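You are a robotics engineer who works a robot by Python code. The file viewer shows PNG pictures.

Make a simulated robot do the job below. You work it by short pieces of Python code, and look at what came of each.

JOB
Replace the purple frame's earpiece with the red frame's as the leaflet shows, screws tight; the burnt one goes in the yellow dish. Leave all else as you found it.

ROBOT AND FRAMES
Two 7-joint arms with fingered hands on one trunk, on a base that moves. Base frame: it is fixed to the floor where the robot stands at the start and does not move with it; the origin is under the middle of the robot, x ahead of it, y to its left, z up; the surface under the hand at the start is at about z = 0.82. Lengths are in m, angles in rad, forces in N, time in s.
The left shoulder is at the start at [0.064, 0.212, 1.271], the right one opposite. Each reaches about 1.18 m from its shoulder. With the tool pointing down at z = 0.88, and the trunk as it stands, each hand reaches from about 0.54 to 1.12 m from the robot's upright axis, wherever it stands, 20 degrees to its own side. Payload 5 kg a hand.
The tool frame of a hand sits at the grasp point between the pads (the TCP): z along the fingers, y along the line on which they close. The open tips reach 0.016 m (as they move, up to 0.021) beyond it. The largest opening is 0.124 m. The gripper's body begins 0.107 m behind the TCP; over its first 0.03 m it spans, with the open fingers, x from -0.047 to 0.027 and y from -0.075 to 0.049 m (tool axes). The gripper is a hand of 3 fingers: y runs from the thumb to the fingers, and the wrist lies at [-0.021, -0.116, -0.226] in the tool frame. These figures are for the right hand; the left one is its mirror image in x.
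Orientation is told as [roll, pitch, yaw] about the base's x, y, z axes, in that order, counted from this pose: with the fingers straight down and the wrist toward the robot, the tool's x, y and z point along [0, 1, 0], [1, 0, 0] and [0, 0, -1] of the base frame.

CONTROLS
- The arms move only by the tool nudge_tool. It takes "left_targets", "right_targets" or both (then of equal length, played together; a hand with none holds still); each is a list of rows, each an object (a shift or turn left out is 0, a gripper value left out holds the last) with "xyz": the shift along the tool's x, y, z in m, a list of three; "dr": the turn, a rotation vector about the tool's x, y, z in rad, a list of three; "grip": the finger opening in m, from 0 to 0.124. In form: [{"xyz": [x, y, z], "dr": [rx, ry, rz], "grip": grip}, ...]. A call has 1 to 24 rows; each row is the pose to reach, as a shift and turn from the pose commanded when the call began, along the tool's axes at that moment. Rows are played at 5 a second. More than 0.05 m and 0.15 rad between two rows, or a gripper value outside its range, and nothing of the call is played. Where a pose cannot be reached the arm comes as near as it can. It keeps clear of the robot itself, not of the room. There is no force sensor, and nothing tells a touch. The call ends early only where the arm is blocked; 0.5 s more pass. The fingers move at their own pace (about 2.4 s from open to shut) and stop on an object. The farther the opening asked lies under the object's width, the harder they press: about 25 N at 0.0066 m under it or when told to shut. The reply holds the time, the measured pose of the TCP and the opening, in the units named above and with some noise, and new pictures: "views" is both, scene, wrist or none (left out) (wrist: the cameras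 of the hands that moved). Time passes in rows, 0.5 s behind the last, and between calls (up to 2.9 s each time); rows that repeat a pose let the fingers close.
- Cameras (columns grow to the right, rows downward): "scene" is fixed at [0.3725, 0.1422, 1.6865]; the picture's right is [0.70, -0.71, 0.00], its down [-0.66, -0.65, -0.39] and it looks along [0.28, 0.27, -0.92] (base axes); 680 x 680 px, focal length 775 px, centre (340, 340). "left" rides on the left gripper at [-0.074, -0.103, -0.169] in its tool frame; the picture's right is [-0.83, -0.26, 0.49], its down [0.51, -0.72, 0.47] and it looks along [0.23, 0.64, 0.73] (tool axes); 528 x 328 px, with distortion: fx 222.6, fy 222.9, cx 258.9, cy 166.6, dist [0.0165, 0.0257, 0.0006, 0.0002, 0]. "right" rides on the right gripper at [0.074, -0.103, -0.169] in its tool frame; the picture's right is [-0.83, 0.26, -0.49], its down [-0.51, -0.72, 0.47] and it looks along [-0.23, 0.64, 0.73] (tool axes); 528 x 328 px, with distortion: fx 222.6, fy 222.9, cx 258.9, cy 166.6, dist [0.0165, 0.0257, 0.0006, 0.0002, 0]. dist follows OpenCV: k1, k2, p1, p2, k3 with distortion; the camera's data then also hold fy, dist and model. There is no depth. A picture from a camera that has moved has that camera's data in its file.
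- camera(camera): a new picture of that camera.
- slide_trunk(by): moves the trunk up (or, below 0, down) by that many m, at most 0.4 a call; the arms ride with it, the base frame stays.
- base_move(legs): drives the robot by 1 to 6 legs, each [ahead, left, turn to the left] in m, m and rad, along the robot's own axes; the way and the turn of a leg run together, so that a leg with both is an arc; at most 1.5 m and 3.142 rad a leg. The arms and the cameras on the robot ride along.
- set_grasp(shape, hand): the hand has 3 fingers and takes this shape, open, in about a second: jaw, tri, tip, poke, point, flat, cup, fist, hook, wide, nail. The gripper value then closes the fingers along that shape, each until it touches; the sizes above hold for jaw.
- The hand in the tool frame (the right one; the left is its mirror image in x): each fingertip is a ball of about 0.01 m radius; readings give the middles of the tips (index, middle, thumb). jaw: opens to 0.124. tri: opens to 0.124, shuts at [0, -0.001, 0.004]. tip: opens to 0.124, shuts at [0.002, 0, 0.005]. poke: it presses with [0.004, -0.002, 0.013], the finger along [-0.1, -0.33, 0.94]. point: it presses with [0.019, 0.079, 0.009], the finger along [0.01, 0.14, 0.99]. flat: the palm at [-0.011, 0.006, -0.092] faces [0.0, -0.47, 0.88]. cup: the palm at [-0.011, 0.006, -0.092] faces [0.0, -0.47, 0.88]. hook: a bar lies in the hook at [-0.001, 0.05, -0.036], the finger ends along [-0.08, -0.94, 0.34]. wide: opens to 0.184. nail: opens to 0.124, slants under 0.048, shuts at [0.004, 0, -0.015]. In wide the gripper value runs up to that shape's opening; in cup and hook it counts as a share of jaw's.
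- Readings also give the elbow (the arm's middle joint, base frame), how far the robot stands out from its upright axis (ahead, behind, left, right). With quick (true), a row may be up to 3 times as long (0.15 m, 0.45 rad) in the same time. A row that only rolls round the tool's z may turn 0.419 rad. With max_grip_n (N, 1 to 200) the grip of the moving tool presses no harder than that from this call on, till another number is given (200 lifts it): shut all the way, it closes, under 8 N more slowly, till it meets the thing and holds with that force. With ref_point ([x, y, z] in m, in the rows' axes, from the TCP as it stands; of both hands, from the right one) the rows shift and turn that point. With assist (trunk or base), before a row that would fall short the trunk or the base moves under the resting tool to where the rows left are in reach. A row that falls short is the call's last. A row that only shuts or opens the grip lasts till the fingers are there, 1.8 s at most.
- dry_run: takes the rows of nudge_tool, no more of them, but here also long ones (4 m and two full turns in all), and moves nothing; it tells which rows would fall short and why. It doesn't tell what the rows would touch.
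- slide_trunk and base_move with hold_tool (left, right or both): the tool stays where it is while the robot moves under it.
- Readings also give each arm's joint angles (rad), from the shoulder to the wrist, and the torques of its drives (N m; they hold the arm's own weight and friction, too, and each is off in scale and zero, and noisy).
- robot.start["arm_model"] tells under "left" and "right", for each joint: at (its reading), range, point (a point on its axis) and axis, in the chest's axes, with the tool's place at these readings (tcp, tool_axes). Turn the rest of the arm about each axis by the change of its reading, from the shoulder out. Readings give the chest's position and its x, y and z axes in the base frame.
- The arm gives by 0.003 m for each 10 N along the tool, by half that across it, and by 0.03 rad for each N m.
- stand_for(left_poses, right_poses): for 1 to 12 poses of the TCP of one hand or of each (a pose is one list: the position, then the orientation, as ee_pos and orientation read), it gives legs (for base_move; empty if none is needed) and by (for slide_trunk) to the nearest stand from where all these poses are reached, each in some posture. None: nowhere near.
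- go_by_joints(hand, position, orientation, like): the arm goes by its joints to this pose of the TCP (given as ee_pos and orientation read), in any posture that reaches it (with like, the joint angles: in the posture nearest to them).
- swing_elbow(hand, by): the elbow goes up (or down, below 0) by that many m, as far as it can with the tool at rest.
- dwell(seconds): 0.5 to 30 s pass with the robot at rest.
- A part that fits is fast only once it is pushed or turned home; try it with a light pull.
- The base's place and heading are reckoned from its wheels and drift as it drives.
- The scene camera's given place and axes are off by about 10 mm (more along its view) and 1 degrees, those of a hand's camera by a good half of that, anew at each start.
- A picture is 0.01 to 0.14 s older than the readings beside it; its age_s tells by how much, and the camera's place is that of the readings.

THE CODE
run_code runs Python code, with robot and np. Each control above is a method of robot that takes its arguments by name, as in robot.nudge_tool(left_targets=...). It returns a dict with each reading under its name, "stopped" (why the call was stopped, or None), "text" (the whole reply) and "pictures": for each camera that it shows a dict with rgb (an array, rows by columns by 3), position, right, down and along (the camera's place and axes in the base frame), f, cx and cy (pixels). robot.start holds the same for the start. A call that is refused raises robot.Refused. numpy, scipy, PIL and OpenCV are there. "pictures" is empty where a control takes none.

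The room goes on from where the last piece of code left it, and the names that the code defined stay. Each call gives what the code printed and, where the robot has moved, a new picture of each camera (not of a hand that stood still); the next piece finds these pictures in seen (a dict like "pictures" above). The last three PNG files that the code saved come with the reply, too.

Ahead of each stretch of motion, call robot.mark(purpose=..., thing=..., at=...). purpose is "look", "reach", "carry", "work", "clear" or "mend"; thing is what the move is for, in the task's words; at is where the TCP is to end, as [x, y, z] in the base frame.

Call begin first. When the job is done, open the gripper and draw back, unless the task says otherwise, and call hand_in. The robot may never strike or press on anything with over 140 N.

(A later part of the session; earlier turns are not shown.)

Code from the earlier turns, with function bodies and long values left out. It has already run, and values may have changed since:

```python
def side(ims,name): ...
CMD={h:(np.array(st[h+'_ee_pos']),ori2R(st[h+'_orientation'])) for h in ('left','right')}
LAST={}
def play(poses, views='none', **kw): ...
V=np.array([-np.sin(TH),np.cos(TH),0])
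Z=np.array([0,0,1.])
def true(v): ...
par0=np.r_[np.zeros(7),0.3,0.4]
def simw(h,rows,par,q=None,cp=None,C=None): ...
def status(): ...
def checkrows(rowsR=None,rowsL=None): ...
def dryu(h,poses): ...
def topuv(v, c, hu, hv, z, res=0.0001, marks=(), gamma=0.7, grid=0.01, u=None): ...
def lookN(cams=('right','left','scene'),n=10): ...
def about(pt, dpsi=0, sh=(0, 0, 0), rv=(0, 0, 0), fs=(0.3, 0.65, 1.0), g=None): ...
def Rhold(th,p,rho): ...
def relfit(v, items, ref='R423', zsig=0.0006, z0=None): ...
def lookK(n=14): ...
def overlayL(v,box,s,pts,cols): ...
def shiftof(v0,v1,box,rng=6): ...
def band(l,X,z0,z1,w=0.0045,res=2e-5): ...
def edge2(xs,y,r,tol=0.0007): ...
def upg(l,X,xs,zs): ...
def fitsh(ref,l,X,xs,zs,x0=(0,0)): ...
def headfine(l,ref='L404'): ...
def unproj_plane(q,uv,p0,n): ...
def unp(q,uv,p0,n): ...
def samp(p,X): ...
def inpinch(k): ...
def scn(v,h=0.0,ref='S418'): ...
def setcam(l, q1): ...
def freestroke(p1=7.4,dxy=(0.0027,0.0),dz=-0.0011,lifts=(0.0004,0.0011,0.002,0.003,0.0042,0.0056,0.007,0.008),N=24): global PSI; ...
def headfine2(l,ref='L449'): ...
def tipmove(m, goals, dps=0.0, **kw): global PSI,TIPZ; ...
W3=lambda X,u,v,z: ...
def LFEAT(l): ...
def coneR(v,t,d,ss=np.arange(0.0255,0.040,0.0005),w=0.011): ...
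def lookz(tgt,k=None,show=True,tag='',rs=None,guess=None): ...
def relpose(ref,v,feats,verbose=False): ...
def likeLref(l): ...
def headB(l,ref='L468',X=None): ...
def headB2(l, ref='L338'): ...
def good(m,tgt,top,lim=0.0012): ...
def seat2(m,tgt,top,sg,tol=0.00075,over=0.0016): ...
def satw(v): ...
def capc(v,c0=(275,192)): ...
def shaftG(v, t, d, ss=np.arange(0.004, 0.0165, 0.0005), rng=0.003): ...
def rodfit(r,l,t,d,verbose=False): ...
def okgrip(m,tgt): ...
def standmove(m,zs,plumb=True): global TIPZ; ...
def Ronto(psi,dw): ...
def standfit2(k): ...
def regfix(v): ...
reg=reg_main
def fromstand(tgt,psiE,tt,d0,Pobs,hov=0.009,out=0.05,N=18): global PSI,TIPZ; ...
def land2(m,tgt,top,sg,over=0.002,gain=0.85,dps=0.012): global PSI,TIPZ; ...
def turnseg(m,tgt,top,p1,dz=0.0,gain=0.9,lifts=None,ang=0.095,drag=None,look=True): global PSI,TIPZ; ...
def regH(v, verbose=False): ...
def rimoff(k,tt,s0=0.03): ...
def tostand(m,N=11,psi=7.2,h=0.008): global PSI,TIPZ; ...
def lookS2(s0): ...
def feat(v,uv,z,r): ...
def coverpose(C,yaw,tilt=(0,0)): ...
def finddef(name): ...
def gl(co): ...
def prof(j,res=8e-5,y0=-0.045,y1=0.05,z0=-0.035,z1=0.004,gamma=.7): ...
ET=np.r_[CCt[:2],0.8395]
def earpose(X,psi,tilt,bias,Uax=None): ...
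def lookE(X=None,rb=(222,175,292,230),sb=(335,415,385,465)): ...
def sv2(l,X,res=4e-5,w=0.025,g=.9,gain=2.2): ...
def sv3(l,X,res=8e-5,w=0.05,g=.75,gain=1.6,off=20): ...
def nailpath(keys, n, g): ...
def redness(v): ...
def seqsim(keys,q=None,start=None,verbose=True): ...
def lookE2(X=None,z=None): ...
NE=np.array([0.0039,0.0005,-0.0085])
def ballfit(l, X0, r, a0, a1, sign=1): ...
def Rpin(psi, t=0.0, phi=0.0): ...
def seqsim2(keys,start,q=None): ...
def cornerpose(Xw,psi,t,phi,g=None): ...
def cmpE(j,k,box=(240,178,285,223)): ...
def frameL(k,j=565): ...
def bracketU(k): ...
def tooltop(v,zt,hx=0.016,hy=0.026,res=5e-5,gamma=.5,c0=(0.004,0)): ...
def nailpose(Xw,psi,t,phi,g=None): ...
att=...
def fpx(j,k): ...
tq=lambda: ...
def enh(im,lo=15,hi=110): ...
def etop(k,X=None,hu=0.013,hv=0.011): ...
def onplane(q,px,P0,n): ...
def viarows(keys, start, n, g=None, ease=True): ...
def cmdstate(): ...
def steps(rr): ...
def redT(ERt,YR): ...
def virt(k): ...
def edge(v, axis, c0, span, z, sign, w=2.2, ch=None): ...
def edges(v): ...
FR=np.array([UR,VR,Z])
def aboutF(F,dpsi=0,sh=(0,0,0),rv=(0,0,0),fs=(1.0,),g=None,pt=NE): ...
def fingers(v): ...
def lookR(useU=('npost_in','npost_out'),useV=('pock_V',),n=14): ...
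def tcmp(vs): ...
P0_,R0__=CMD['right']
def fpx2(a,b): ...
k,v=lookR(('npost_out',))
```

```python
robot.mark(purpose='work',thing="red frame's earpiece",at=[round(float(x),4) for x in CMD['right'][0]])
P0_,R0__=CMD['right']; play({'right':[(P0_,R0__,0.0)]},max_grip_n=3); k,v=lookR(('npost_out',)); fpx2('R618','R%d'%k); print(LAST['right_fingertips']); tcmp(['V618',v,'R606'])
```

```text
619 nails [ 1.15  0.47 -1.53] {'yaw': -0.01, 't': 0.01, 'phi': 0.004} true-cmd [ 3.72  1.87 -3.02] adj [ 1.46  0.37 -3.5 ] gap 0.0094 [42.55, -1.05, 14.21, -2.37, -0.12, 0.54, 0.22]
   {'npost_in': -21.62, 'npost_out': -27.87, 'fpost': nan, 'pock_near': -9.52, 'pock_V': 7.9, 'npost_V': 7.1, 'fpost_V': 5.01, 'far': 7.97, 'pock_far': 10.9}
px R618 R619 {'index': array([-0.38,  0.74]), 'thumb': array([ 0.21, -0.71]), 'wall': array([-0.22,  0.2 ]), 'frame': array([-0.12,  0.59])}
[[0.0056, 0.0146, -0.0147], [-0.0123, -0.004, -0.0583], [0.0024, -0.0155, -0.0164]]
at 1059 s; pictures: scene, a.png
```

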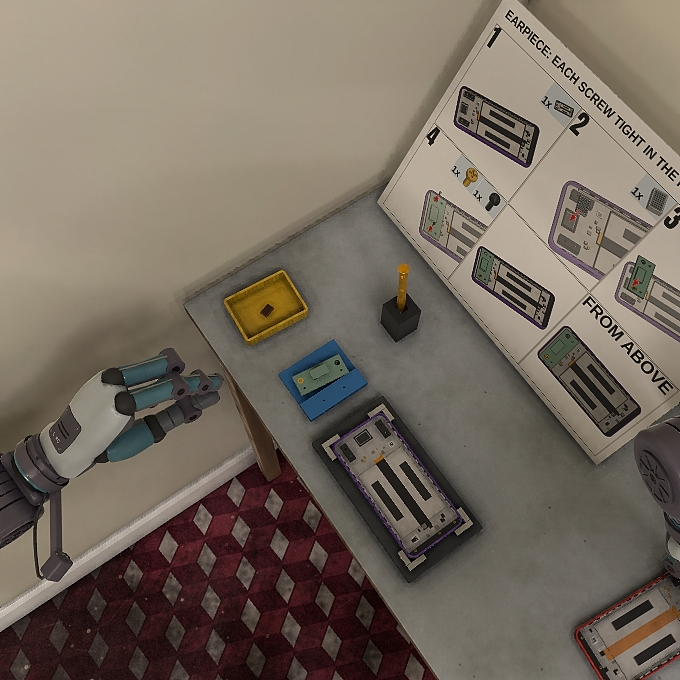

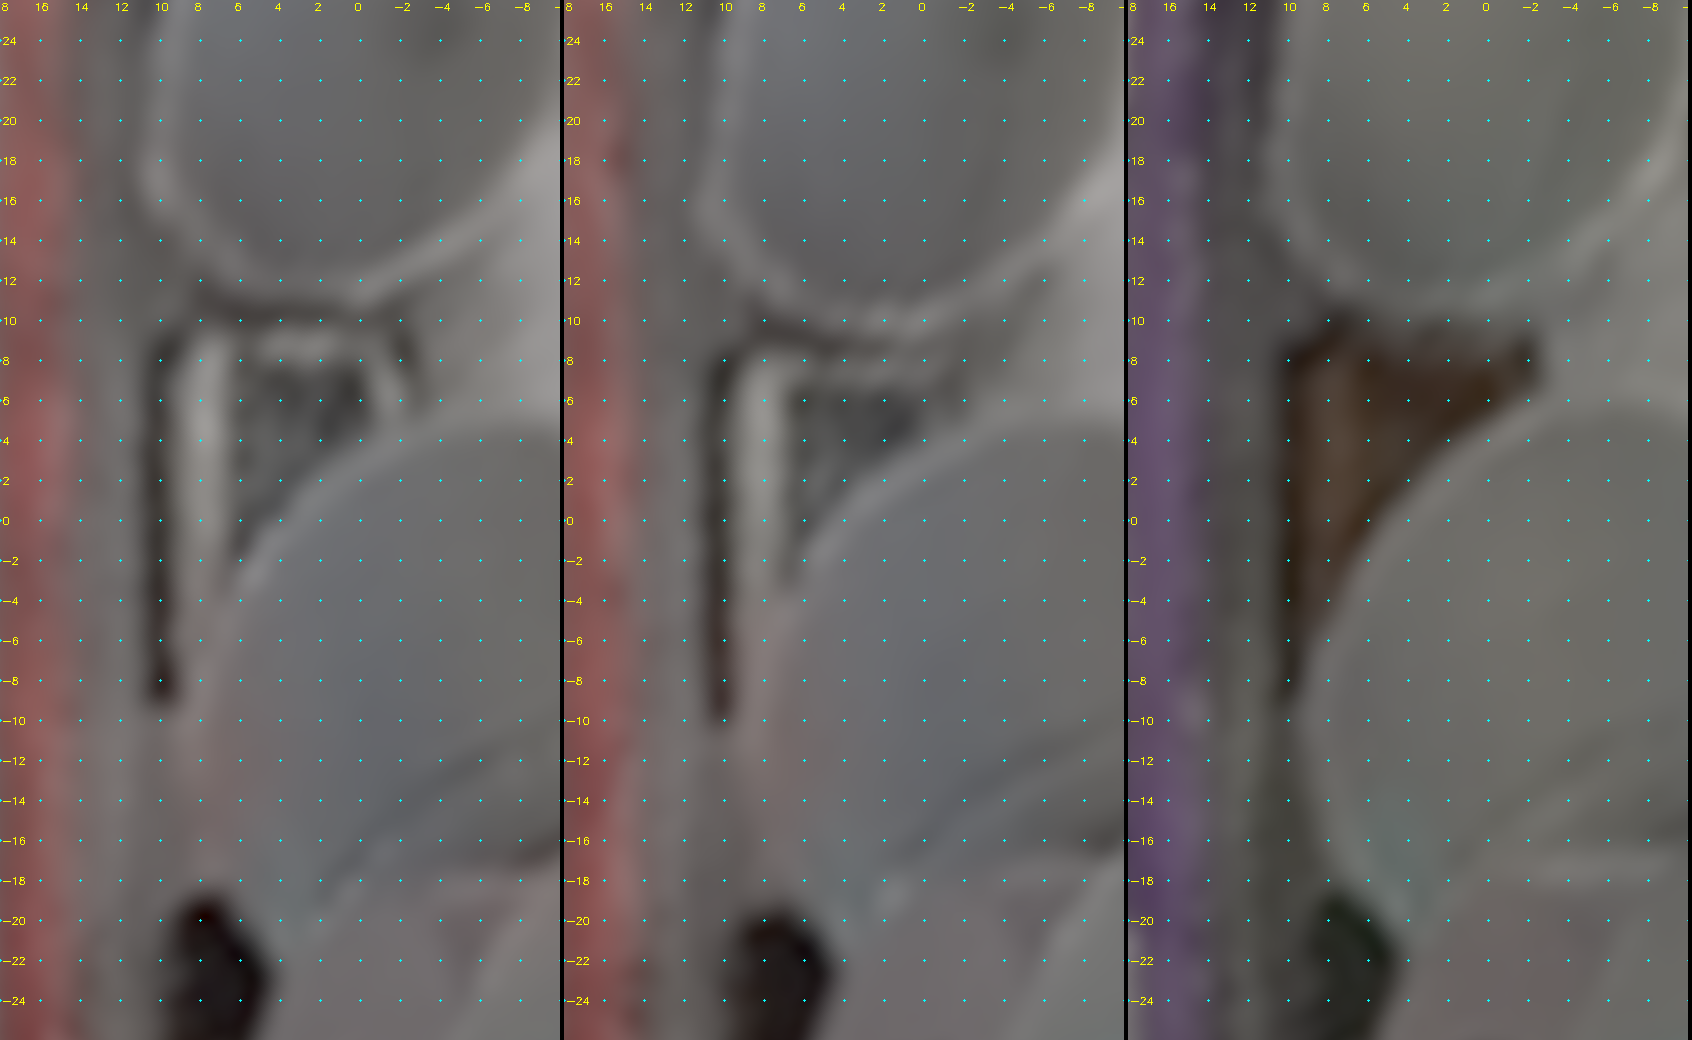

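```python
P0_,R0__=CMD['right']; play({'right':[(P0_,R0__,0.0)]*2},max_grip_n=5); k,v=lookR(('npost_out',)); fpx2('R619','R%d'%k); k1=k
if LAST['right_finger_gap']>0.008:
    robot.mark(purpose='carry',thing="red frame's earpiece",at=[round(float(x),4) for x in CMD['right'][0]+0.004*Z])
    play({'right':aboutF(FR,0,(0.3,0,4.2),fs=(0.3,0.55,0.8,1.0),g=0.0)},max_grip_n=5); k,v=lookR(('npost_out',)); fpx2('R%d'%k1,'R%d'%k)
tcmp(['V%d'%k1,v,'R607'])
```

```text
620 nails [-0.17  0.21 -1.56] {'yaw': -0.01, 't': 0.009, 'phi': 0.004} true-cmd [ 2.4   1.62 -3.05] adj [ 0.37  0.41 -3.5 ] gap 0.0096 [43.6, 0.48, 14.56, -2.27, -0.27, 0.58, 0.27]
   {'npost_in': -21.84, 'npost_out': -27.87, 'fpost': nan, 'pock_near': -10.08, 'pock_V': 7.9, 'npost_V': 7.13, 'fpost_V': 4.99, 'far': 7.64, 'pock_far': 10.64}
px R619 R620 {'index': array([ 0.84, -2.13]), 'thumb': array([ 0.08, -0.47]), 'wall': array([-0.04, -1.12]), 'frame': array([ 0.06, -0.59])}
621 nails [0.71 0.59 0.76] {'yaw': -0.01, 't': 0.007, 'phi': 0.005} true-cmd [ 2.96  1.98 -4.92] adj [ 1.56  0.57 -3.5 ] gap 0.009 [47.49, -0.09, 16.61, -1.09, -0.11, 1.54, 0.18]
   {'npost_in': -20.28, 'npost_out': -27.87, 'fpost': 17.82, 'pock_near': -8.17, 'pock_V': 7.9, 'npost_V': 7.25, 'fpost_V': 7.78, 'far': 6.77, 'pock_far': nan}
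px R620 R621 {'index': array([-0.32,  0.28]), 'thumb': array([-0.06,  0.  ]), 'wall': array([-0.84,  0.85]), 'frame': array([-1.42,  0.45])}
at 1061 s; pictures: scene, a.png
```

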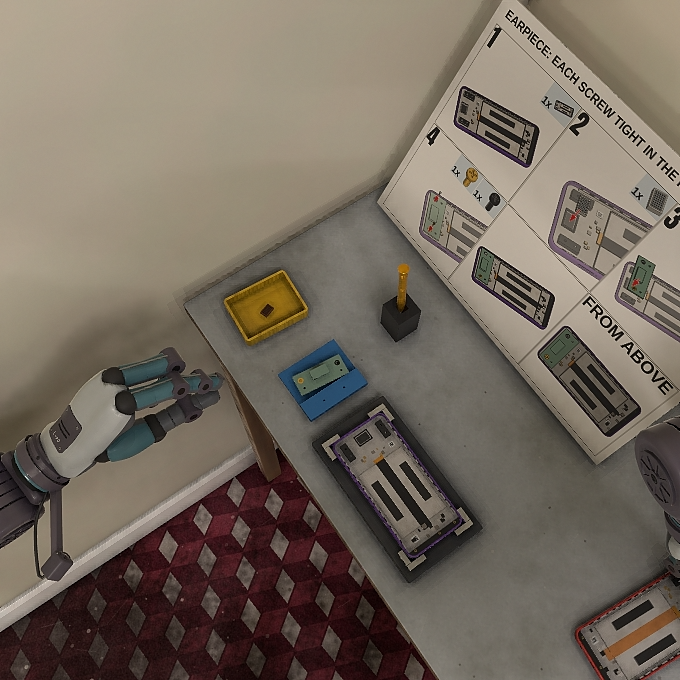

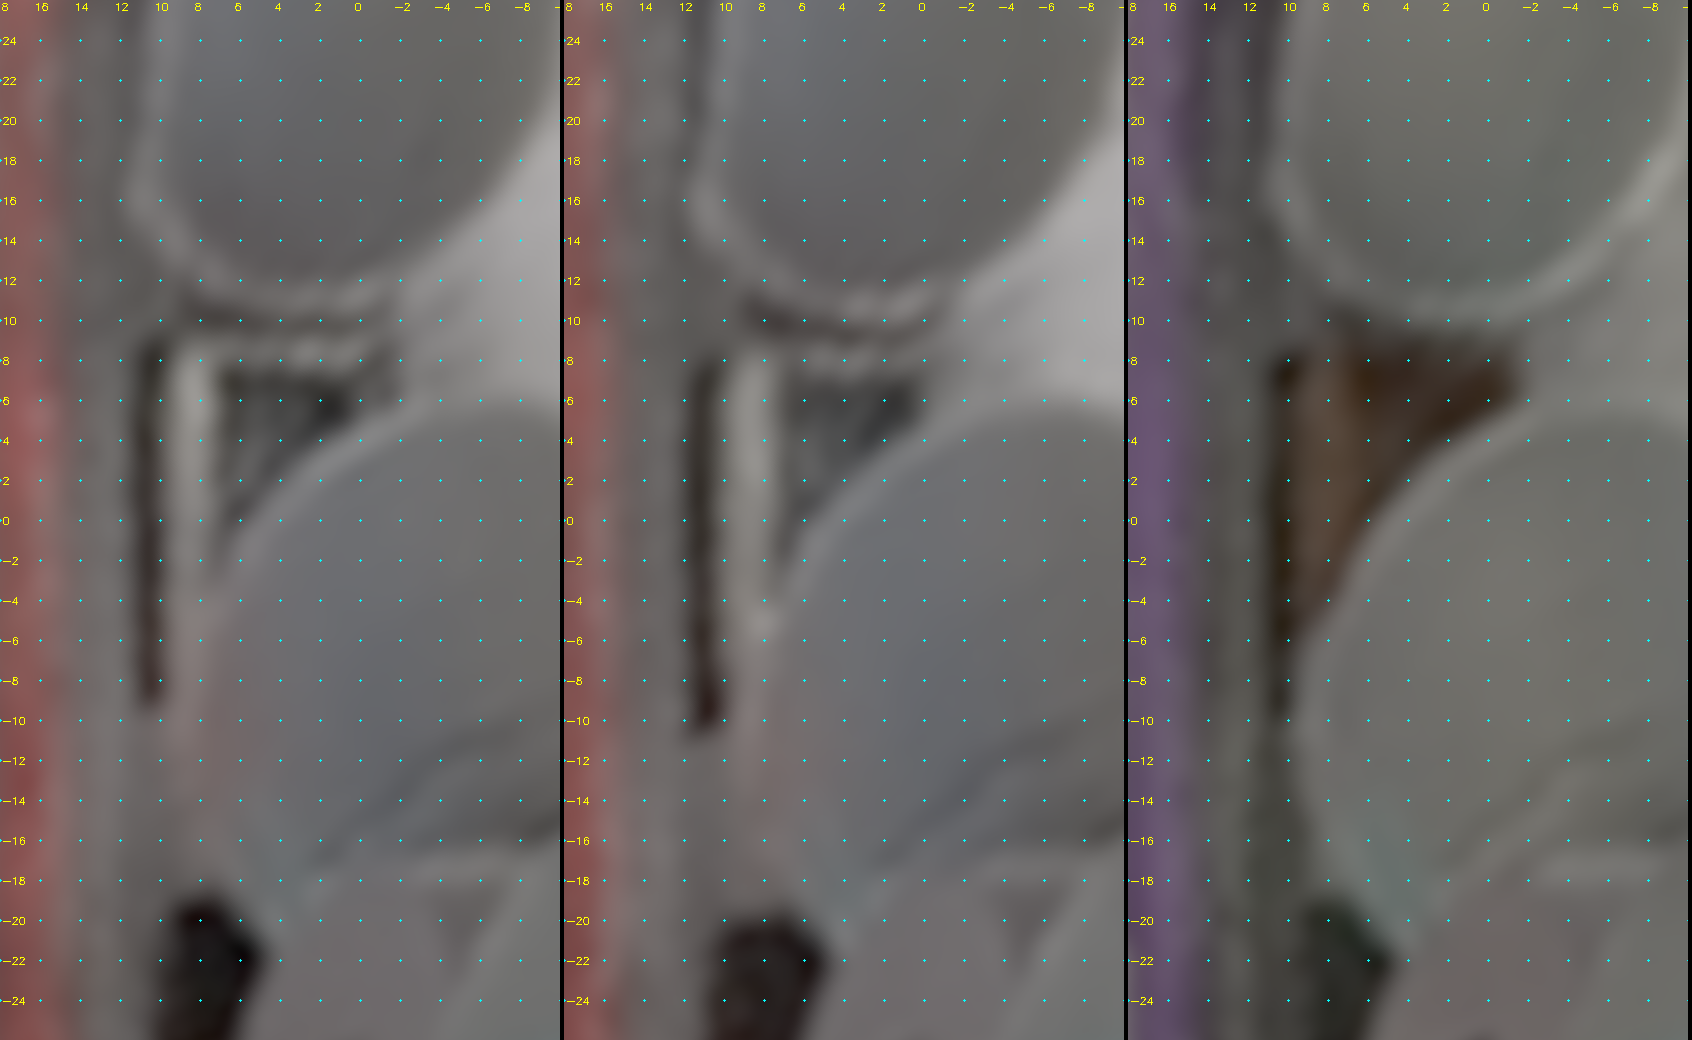

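```python
play({'right':aboutF(FR,0,(0,0,4.0),fs=(0.3,0.65,1.0),g=0.0)},max_grip_n=5); k,v=lookR(('npost_out','npost_in'),n=20); fpx2('R621','R%d'%k); tcmp(['V621',v,'R608'])
```

```text
622 nails [0.77 0.66 4.06] {'yaw': -0.009, 't': 0.007, 'phi': 0.006} true-cmd [ 3.02  2.04 -5.62] adj [ 0.84  0.74 -3.5 ] gap 0.009 [47.66, 2.56, 14.82, -1.67, 0.01, 1.54, 0.32]
   {'npost_in': -19.98, 'npost_out': -27.89, 'fpost': 20.69, 'pock_near': -8.99, 'pock_V': 7.9, 'npost_V': 7.37, 'fpost_V': 7.52, 'far': 7.82, 'pock_far': 8.77}
px R621 R622 {'index': array([ 0.05, -0.2 ]), 'thumb': array([0.06, 0.  ]), 'wall': array([-1.42,  0.69]), 'frame': array([-2.57,  0.43])}
at 1061 s; pictures: scene, right, a.png
```

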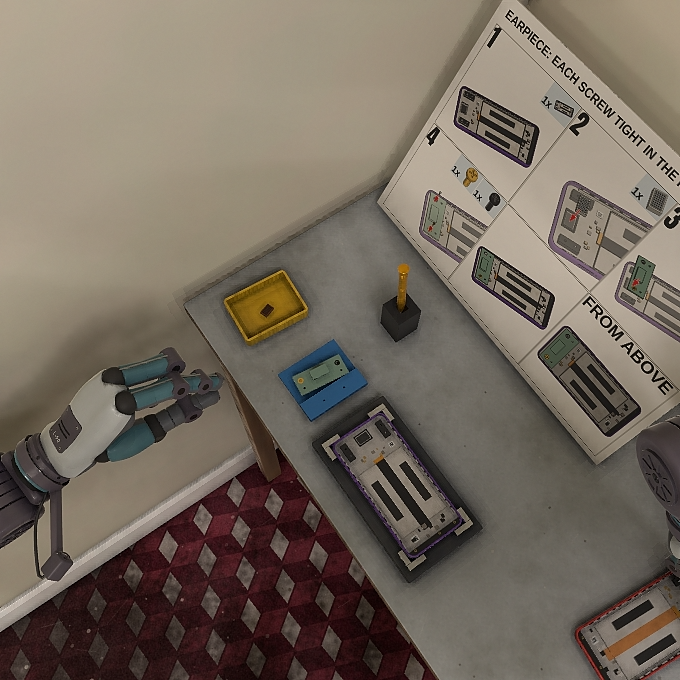

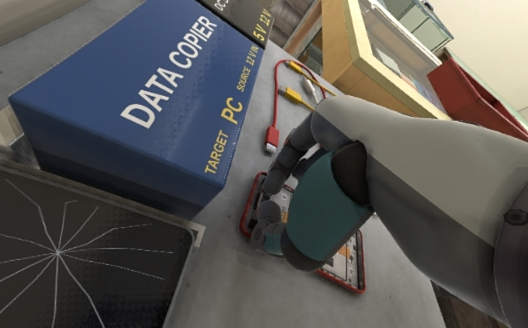

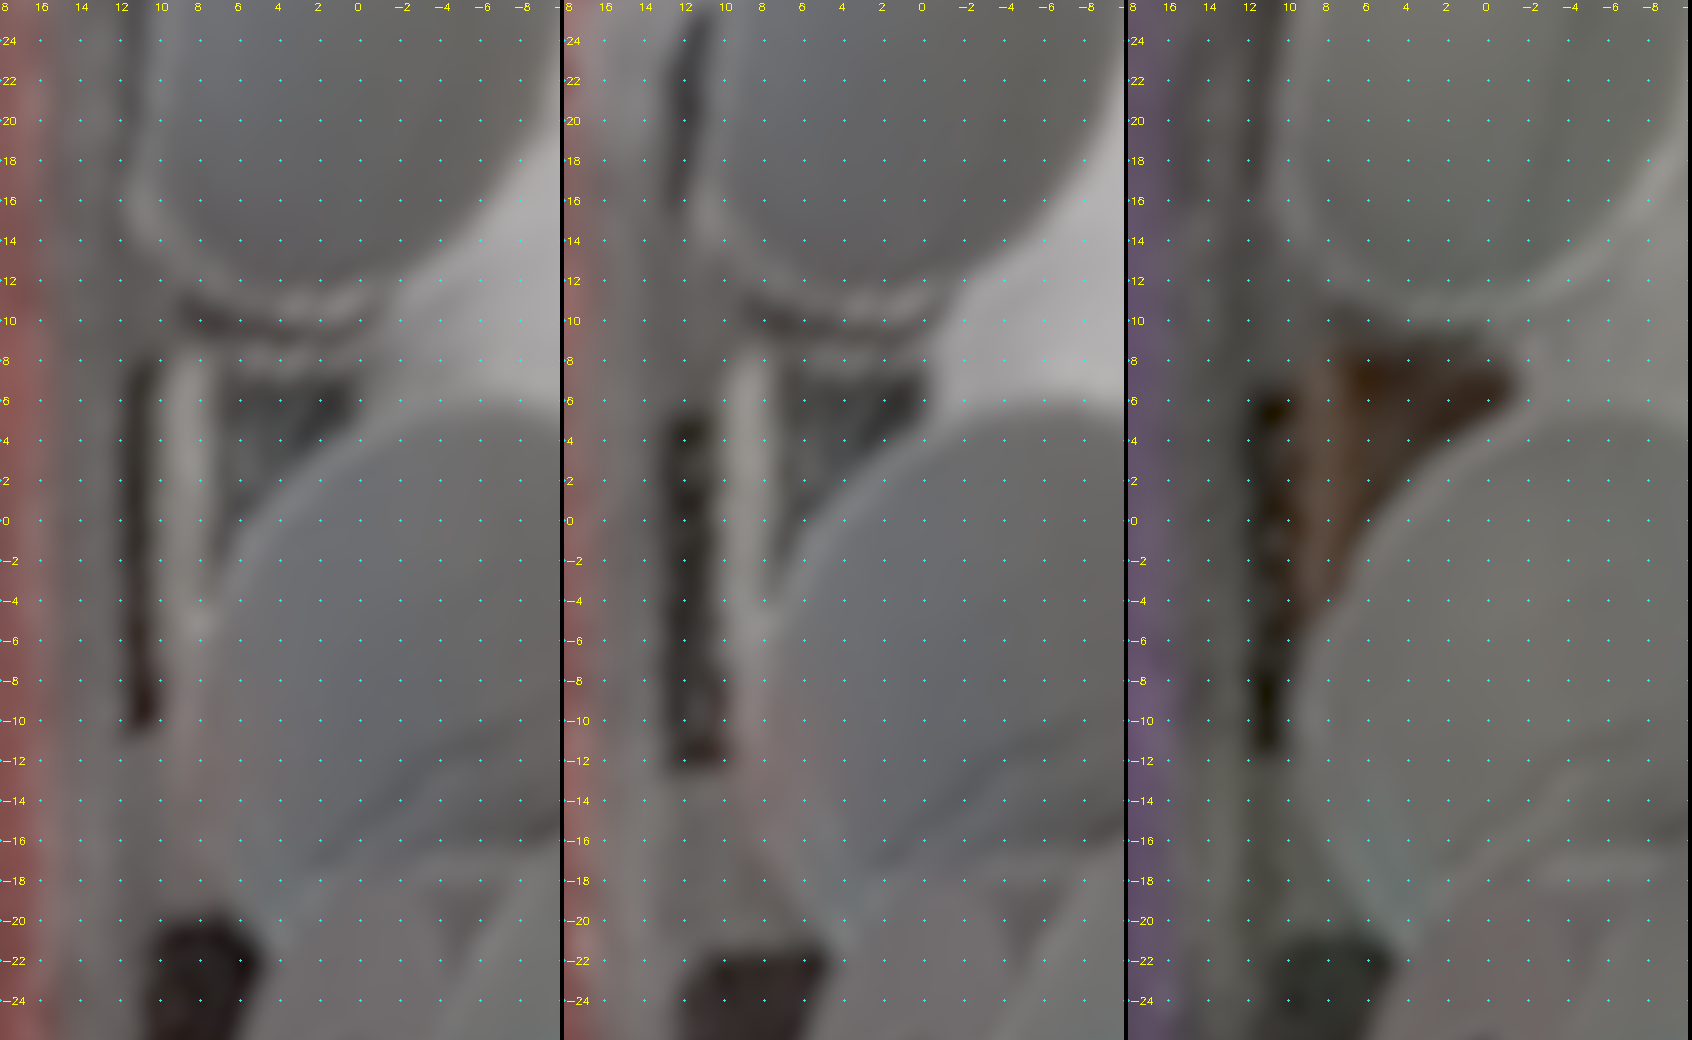

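```python
st=cmdstate(); print(st); ATT=(6.086,0.011,0.004)
keys=[(st[0]+0.012*Z,st[1]),(np.array([0.665,-0.04,0.858]),(4.58,0,0)),(np.array([0.605,0.14,0.866]),(5.45,-0.03,0)),(W3(ET,0,-12,20),(6.05,0,0)),(W3(ET,0.7,0.7,8),ATT)]
rr=viarows(keys,st,24,g=0.0); steps(rr)
o=simw('right',[x[:2] for x in rr],par0); print(np.round(o[:,5],2),o[:,8].max()); print(dryu('right',rr))
if checkrows([x[:2] for x in rr])>0.02 and o[:,8].max()<0.004:
    robot.mark(purpose='carry',thing="red frame's earpiece",at=[round(float(x),4) for x in rr[-1][0]])
    play({'right':rr},max_grip_n=5); status(); k,P,R=lookE2(); print(att(R),edges('R%d'%k)); tcmp(['V622','R%d'%k,'R608'])
```

```text
(array([ 0.6816, -0.0796,  0.8337]), (np.float64(4.401994329131909), np.float64(0.007994410286628058), np.float64(-3.3868317677140854e-05)))
rows 24 max step 0.024 0.104
[1.77 1.77 1.76 1.74 1.73 1.71 1.69 1.67 1.65 1.63 1.6  1.58 1.56 1.54 1.51 1.49 1.46 1.43 1.41 1.39 1.37 1.37 1.36 1.36] 0.00029569924501756317
every row is in reach
hands 0.060 room R [0.164 0.285 0.012] L [0.026 0.586 0.071] err 0.000 0.000 end R [ 2.13 -0.14 -2.11  1.7  -2.12  1.36 -0.91  1.3 ] L [-0.26  0.63  0.27  2.07  0.43  0.42  0.47  0.95]
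t 1066.7 base [-0.0519, 0.0263, 0.003] out [0.681, 0.26, 0.596, 0.282] chest [-0.0059, 0.0297, 1.274] pitch 0.43 travel [-0.457, 0.106] None
  left [0.4676, 0.4378, 0.8863] [-0.545, -1.136, 0.253] q [-0.258, 0.635, 0.262, 2.059, 0.424, 0.424, 0.471] el [-0.2063, 0.5357, 0.9513] [0.026 0.585 0.07  0.112 0.787]
  right [0.5561, 0.2825, 0.8412] [-0.005, -0.003, -0.198] q [1.934, -0.038, -1.93, 1.7, -2.283, 1.529, -1.051] el [0.4903, -0.127, 1.2207] [0.168 0.32  0.016 0.15  0.841]
R623 ['hole1', 'hole2', 'sp4', 'sp5', 'sp6'] n 5 rms 0.07 [ 1.   2.6 -3.  -0.2 -0.   0.8]
623 true-cmd [ 2.2 -0.7 -3.4] rot [1. 7. 0.]
[[0.0067, 0.0137, -0.014], [-0.0124, -0.003, -0.0683], [0.0024, -0.0155, -0.0164]] 0.009 nails-earpiece top [1.08 0.51 7.13]
{'yaw': -0.01, 't': 0.004, 'phi': 0.004} {'npost_in': -20.23, 'npost_out': -28.03, 'fpost': 19.5, 'pock_near': -9.15, 'pock_V': 7.73, 'npost_V': 7.2, 'fpost_V': 6.7, 'far': 7.13, 'pock_far': 8.81}
at 1067 s; pictures: scene, right, b.png, c.png, a.png
```

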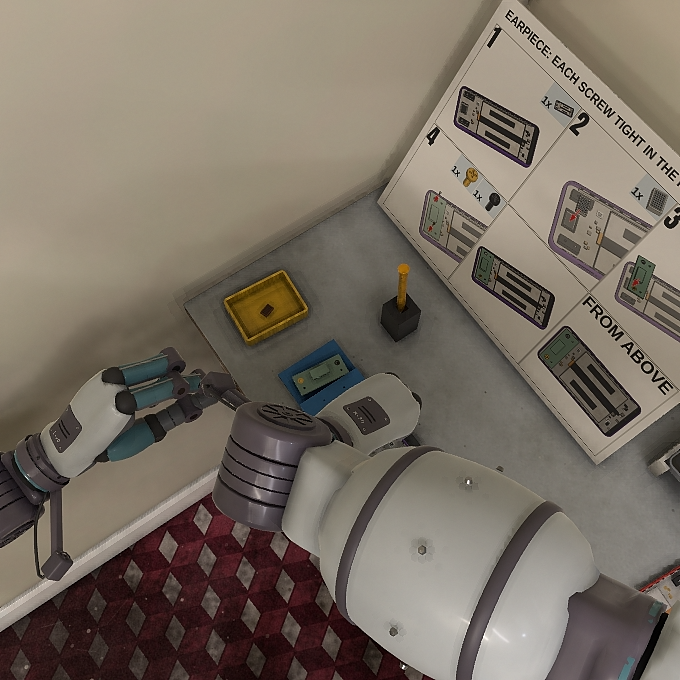

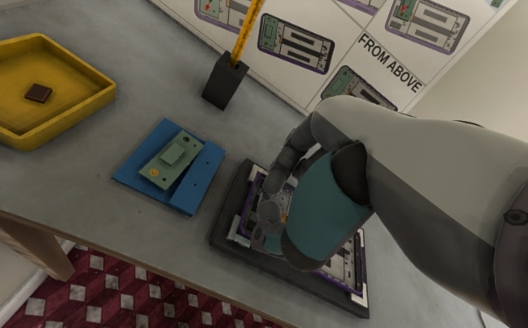

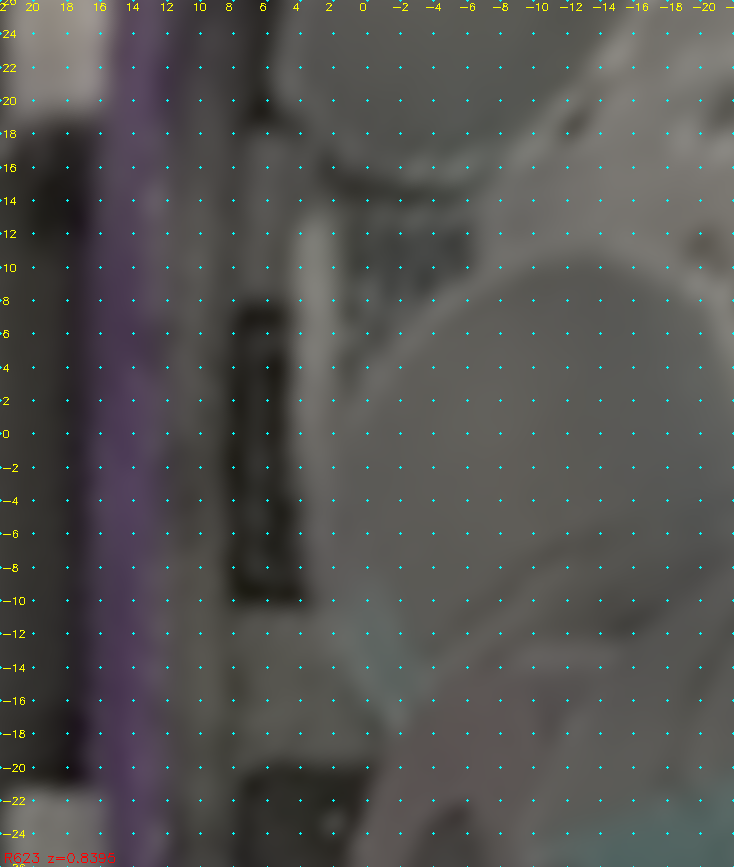

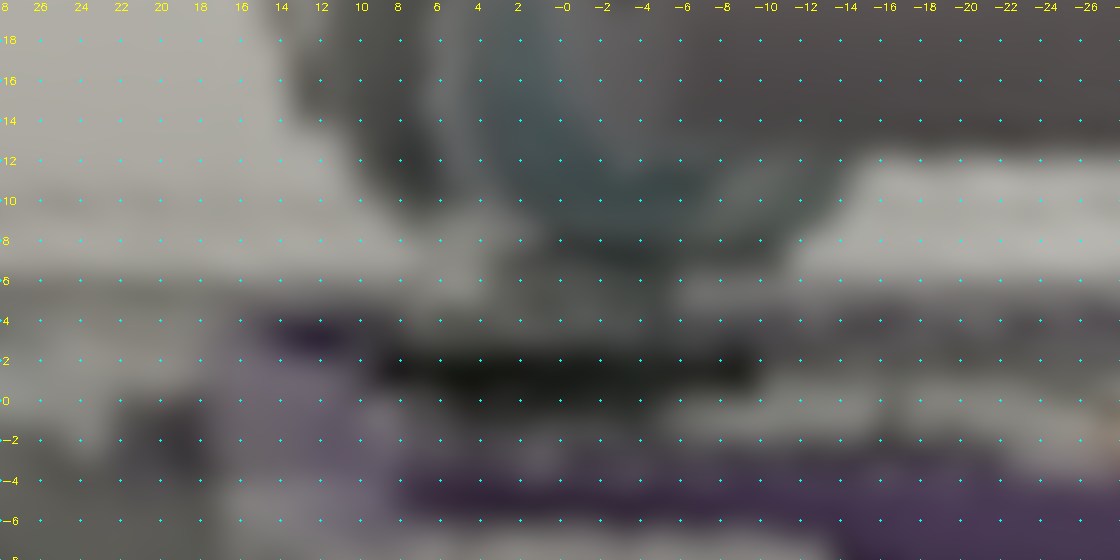

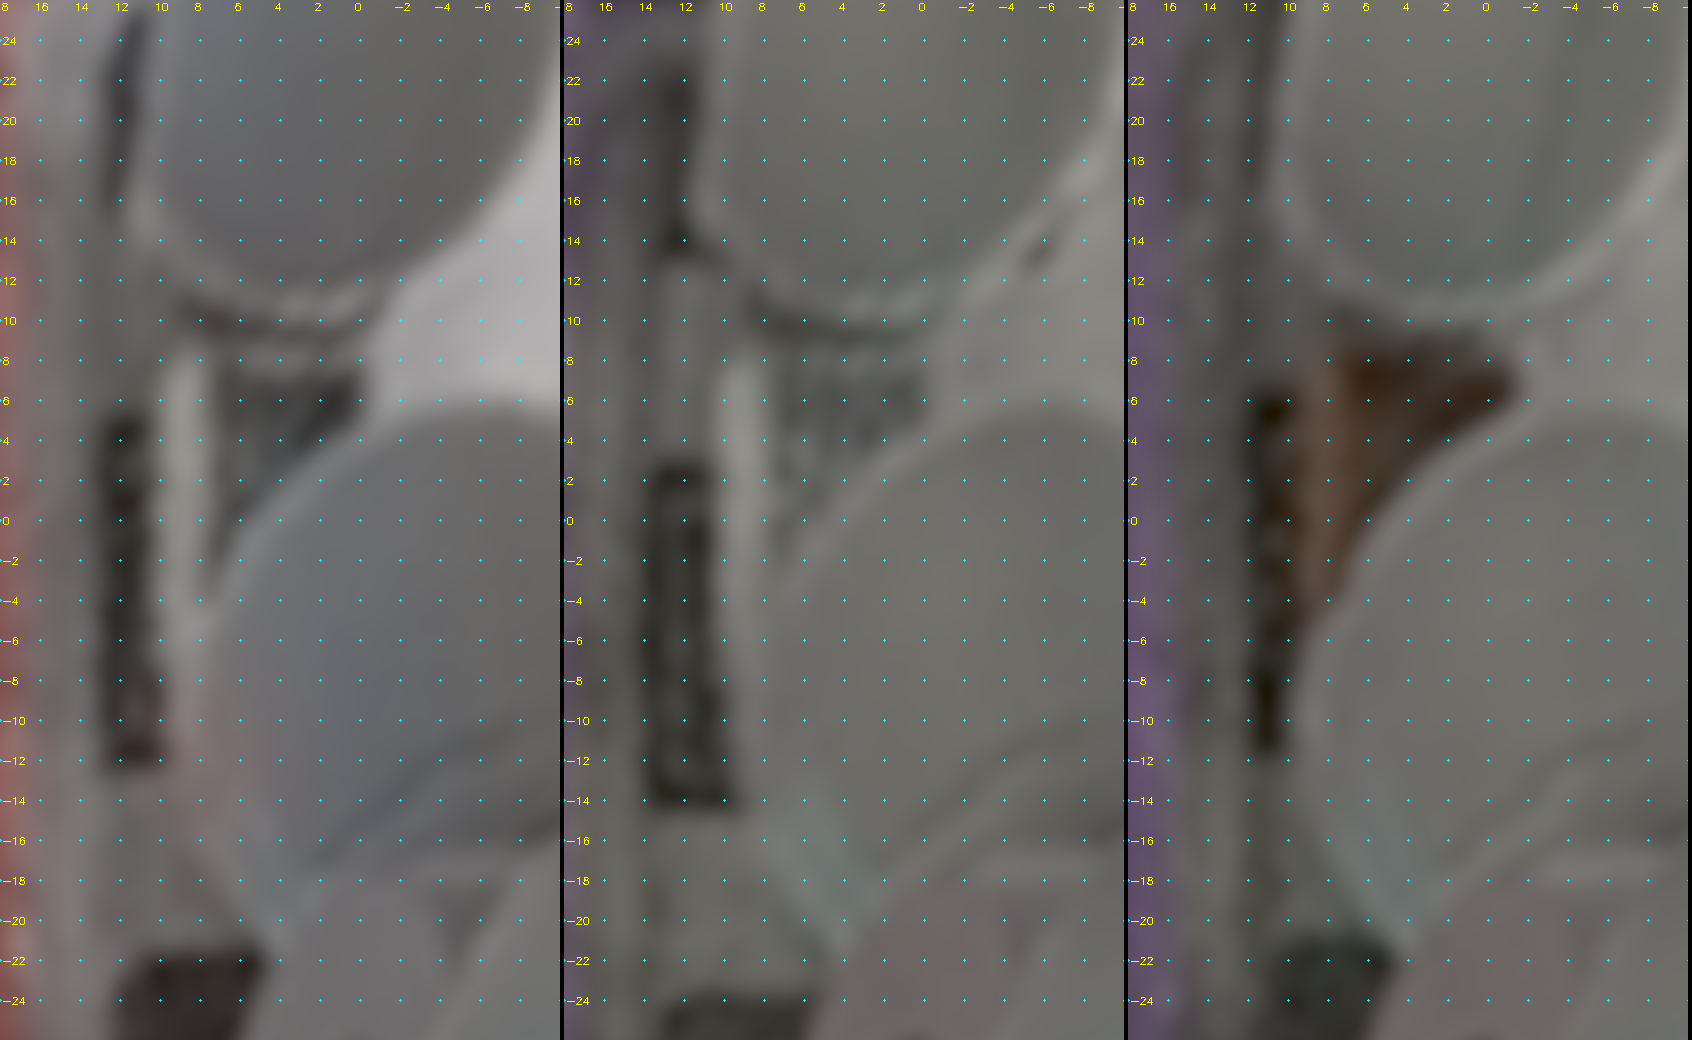

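```python
import inspect
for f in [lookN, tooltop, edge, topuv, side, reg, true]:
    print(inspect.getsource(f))
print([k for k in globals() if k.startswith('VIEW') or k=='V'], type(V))
tcmp(['R621','R622','R623'])
side([etop(623)],'b.png')
```

```text
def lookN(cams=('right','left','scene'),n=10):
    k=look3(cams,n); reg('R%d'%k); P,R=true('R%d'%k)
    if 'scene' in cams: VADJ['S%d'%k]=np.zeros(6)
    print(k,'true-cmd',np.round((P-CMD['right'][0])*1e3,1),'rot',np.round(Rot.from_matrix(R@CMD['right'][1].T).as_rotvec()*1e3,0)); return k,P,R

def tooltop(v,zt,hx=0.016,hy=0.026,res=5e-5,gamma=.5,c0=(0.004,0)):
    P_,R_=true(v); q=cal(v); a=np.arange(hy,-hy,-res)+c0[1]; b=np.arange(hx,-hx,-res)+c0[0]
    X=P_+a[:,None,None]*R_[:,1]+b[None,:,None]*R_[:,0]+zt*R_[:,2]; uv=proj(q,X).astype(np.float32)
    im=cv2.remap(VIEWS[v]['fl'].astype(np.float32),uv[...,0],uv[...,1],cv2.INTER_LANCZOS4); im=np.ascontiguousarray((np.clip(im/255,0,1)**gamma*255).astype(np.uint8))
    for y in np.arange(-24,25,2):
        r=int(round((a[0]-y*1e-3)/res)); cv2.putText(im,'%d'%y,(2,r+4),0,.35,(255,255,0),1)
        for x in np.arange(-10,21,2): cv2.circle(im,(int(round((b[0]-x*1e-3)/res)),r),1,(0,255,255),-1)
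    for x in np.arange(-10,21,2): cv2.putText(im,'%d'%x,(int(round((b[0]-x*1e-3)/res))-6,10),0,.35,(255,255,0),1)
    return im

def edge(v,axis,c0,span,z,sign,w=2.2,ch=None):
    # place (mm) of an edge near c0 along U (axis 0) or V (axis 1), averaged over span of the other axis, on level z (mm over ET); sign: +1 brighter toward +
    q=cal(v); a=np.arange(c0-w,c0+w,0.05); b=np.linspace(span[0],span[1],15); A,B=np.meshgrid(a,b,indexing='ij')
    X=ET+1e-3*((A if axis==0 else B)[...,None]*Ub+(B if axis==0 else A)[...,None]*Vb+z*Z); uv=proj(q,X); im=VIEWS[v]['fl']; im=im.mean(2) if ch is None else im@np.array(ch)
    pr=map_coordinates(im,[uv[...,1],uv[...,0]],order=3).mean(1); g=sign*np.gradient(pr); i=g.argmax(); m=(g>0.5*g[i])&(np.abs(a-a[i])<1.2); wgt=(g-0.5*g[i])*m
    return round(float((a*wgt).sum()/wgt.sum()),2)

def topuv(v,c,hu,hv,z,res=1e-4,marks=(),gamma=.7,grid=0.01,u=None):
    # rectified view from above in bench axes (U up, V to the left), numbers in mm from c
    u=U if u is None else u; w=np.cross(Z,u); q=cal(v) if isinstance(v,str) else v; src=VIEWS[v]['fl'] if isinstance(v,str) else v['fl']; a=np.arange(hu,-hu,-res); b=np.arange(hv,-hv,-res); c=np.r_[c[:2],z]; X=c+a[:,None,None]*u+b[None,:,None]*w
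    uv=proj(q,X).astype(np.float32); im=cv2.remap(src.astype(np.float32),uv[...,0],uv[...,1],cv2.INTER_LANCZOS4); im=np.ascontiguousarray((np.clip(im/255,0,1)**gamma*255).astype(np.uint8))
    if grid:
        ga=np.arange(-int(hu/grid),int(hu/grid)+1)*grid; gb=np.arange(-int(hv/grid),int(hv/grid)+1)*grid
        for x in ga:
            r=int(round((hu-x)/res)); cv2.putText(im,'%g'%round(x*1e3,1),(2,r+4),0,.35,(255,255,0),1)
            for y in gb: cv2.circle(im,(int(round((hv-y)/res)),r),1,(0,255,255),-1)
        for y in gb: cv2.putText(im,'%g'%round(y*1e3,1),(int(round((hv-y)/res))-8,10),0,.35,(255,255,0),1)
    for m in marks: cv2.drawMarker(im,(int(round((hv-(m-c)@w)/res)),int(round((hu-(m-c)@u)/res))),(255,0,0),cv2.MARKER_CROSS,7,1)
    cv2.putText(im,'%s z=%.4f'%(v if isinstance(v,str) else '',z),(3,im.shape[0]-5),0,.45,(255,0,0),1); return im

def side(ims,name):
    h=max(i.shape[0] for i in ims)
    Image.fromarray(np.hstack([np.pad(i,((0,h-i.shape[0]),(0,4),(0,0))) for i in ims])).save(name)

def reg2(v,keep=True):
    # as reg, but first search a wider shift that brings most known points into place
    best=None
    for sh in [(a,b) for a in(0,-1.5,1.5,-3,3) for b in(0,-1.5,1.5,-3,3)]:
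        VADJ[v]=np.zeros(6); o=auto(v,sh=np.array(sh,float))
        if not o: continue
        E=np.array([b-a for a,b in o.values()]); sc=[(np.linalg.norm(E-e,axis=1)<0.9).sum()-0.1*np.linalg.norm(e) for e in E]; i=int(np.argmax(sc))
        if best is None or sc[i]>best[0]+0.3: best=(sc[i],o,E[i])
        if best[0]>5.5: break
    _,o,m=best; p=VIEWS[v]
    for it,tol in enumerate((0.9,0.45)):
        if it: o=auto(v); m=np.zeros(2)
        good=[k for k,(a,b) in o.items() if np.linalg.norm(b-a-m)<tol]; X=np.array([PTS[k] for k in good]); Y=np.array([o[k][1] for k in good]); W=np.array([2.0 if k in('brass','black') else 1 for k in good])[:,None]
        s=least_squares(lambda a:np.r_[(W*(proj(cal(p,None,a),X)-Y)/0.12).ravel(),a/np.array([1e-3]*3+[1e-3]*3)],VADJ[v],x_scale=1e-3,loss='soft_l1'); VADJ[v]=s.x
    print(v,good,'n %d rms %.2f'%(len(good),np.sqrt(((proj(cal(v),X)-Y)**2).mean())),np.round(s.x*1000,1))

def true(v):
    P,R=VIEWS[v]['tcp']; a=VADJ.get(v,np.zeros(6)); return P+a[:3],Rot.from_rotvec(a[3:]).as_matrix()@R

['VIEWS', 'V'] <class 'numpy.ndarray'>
at 1067 s; pictures: a.png, b.png
```

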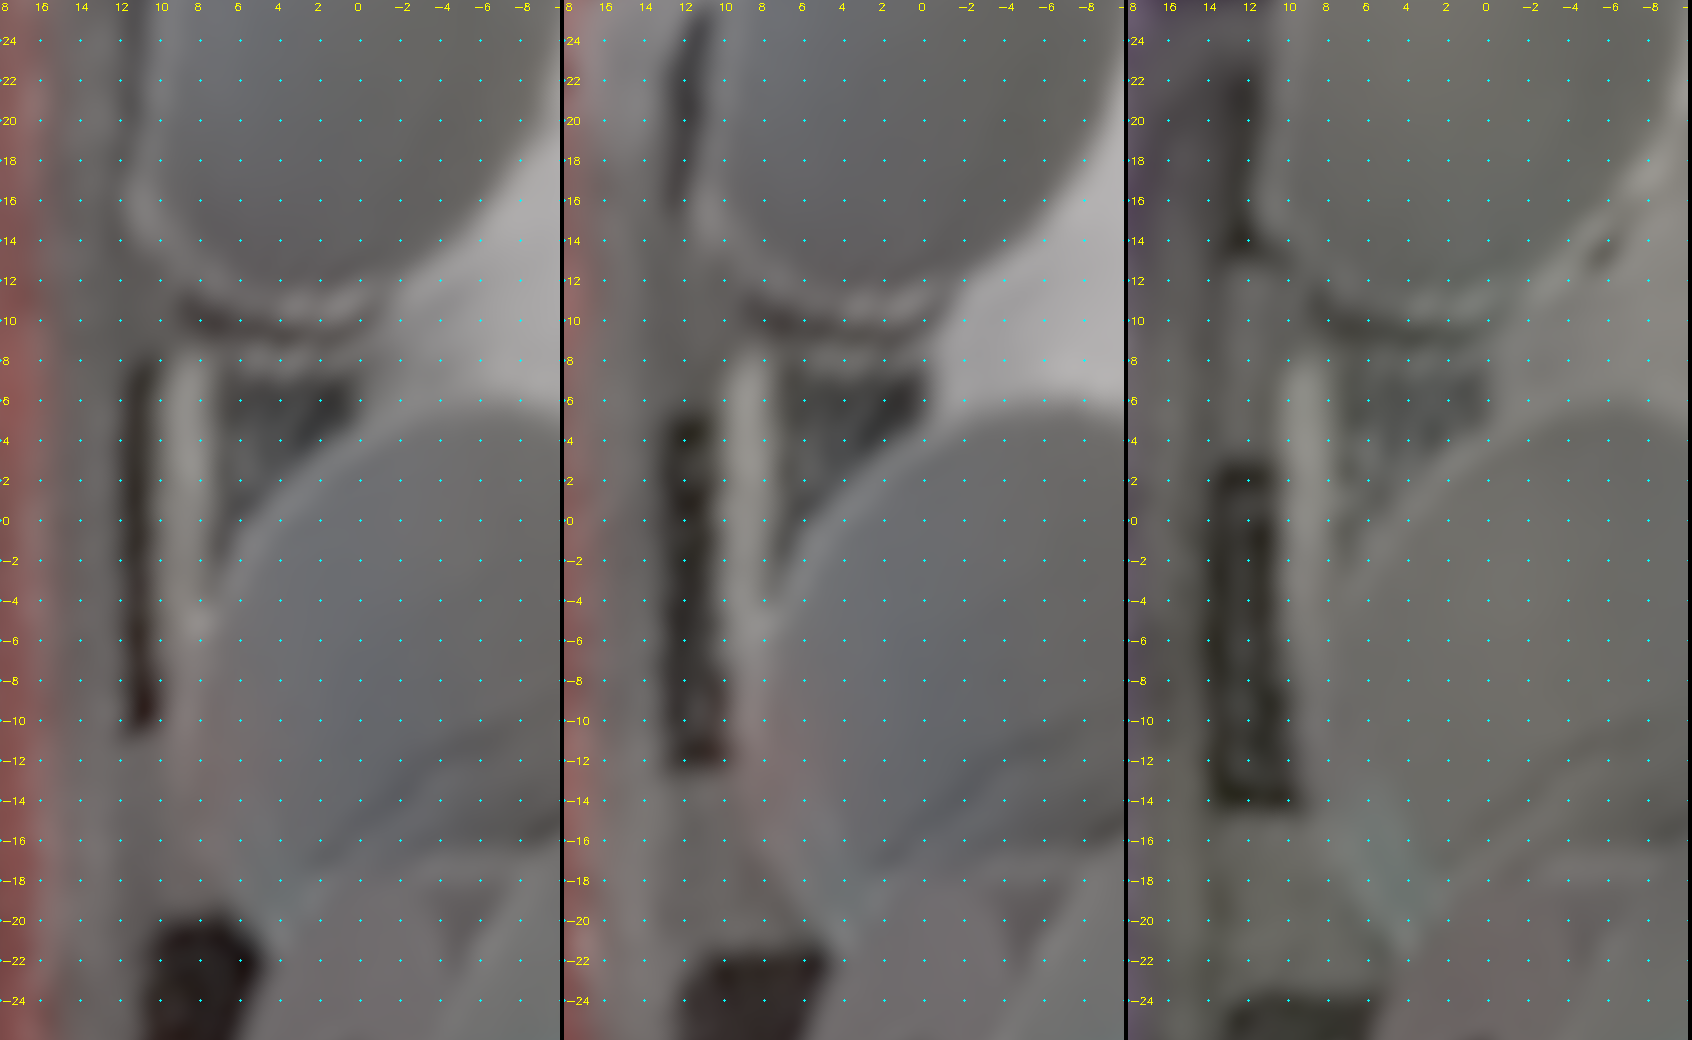

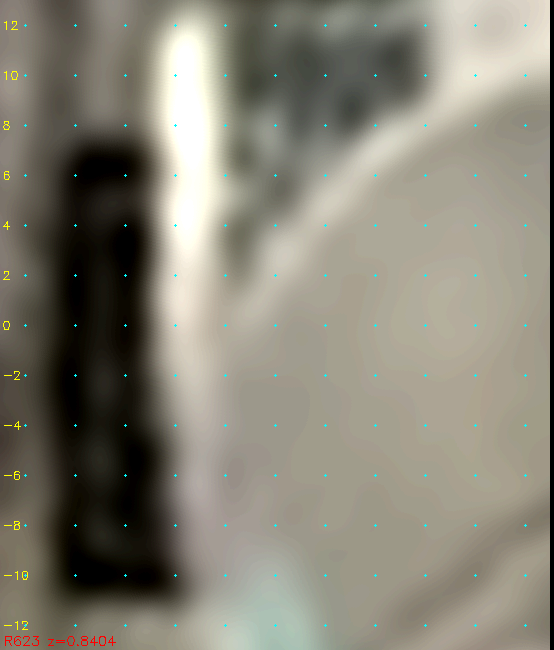

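```python
robot.mark(purpose='carry',thing='red frame\'s earpiece',at=[0.554,0.286,0.831])
r=play({'right':about(NE,sh=(-0.6,0,-3.8),fs=(0.4,0.8,1.0),g=0.0)},max_grip_n=5)
k,P,R=lookE2(); print(att(R),edges('R%d'%k)); tcmp(['R621','R622','R%d'%k])
```

```text
R624 ['hole1', 'hole2', 'sp4', 'sp5', 'sp6'] n 5 rms 0.03 [-0.2  2.2 -4.5 -0.2 -0.1  0.6]
624 true-cmd [ 2.   0.1 -3.4] rot [ 2.  6. -0.]
[[0.0067, 0.0137, -0.014], [-0.0124, -0.003, -0.0683], [0.0024, -0.0155, -0.0164]] 0.009 nails-earpiece top [0.2  1.25 3.33]
{'yaw': -0.01, 't': 0.004, 'phi': 0.003} {'npost_in': -20.05, 'npost_out': -28.02, 'fpost': 18.58, 'pock_near': -9.55, 'pock_V': 7.77, 'npost_V': 7.75, 'fpost_V': 7.76, 'far': 7.94, 'pock_far': nan}
at 1067 s; pictures: scene, b.png, c.png, a.png
```

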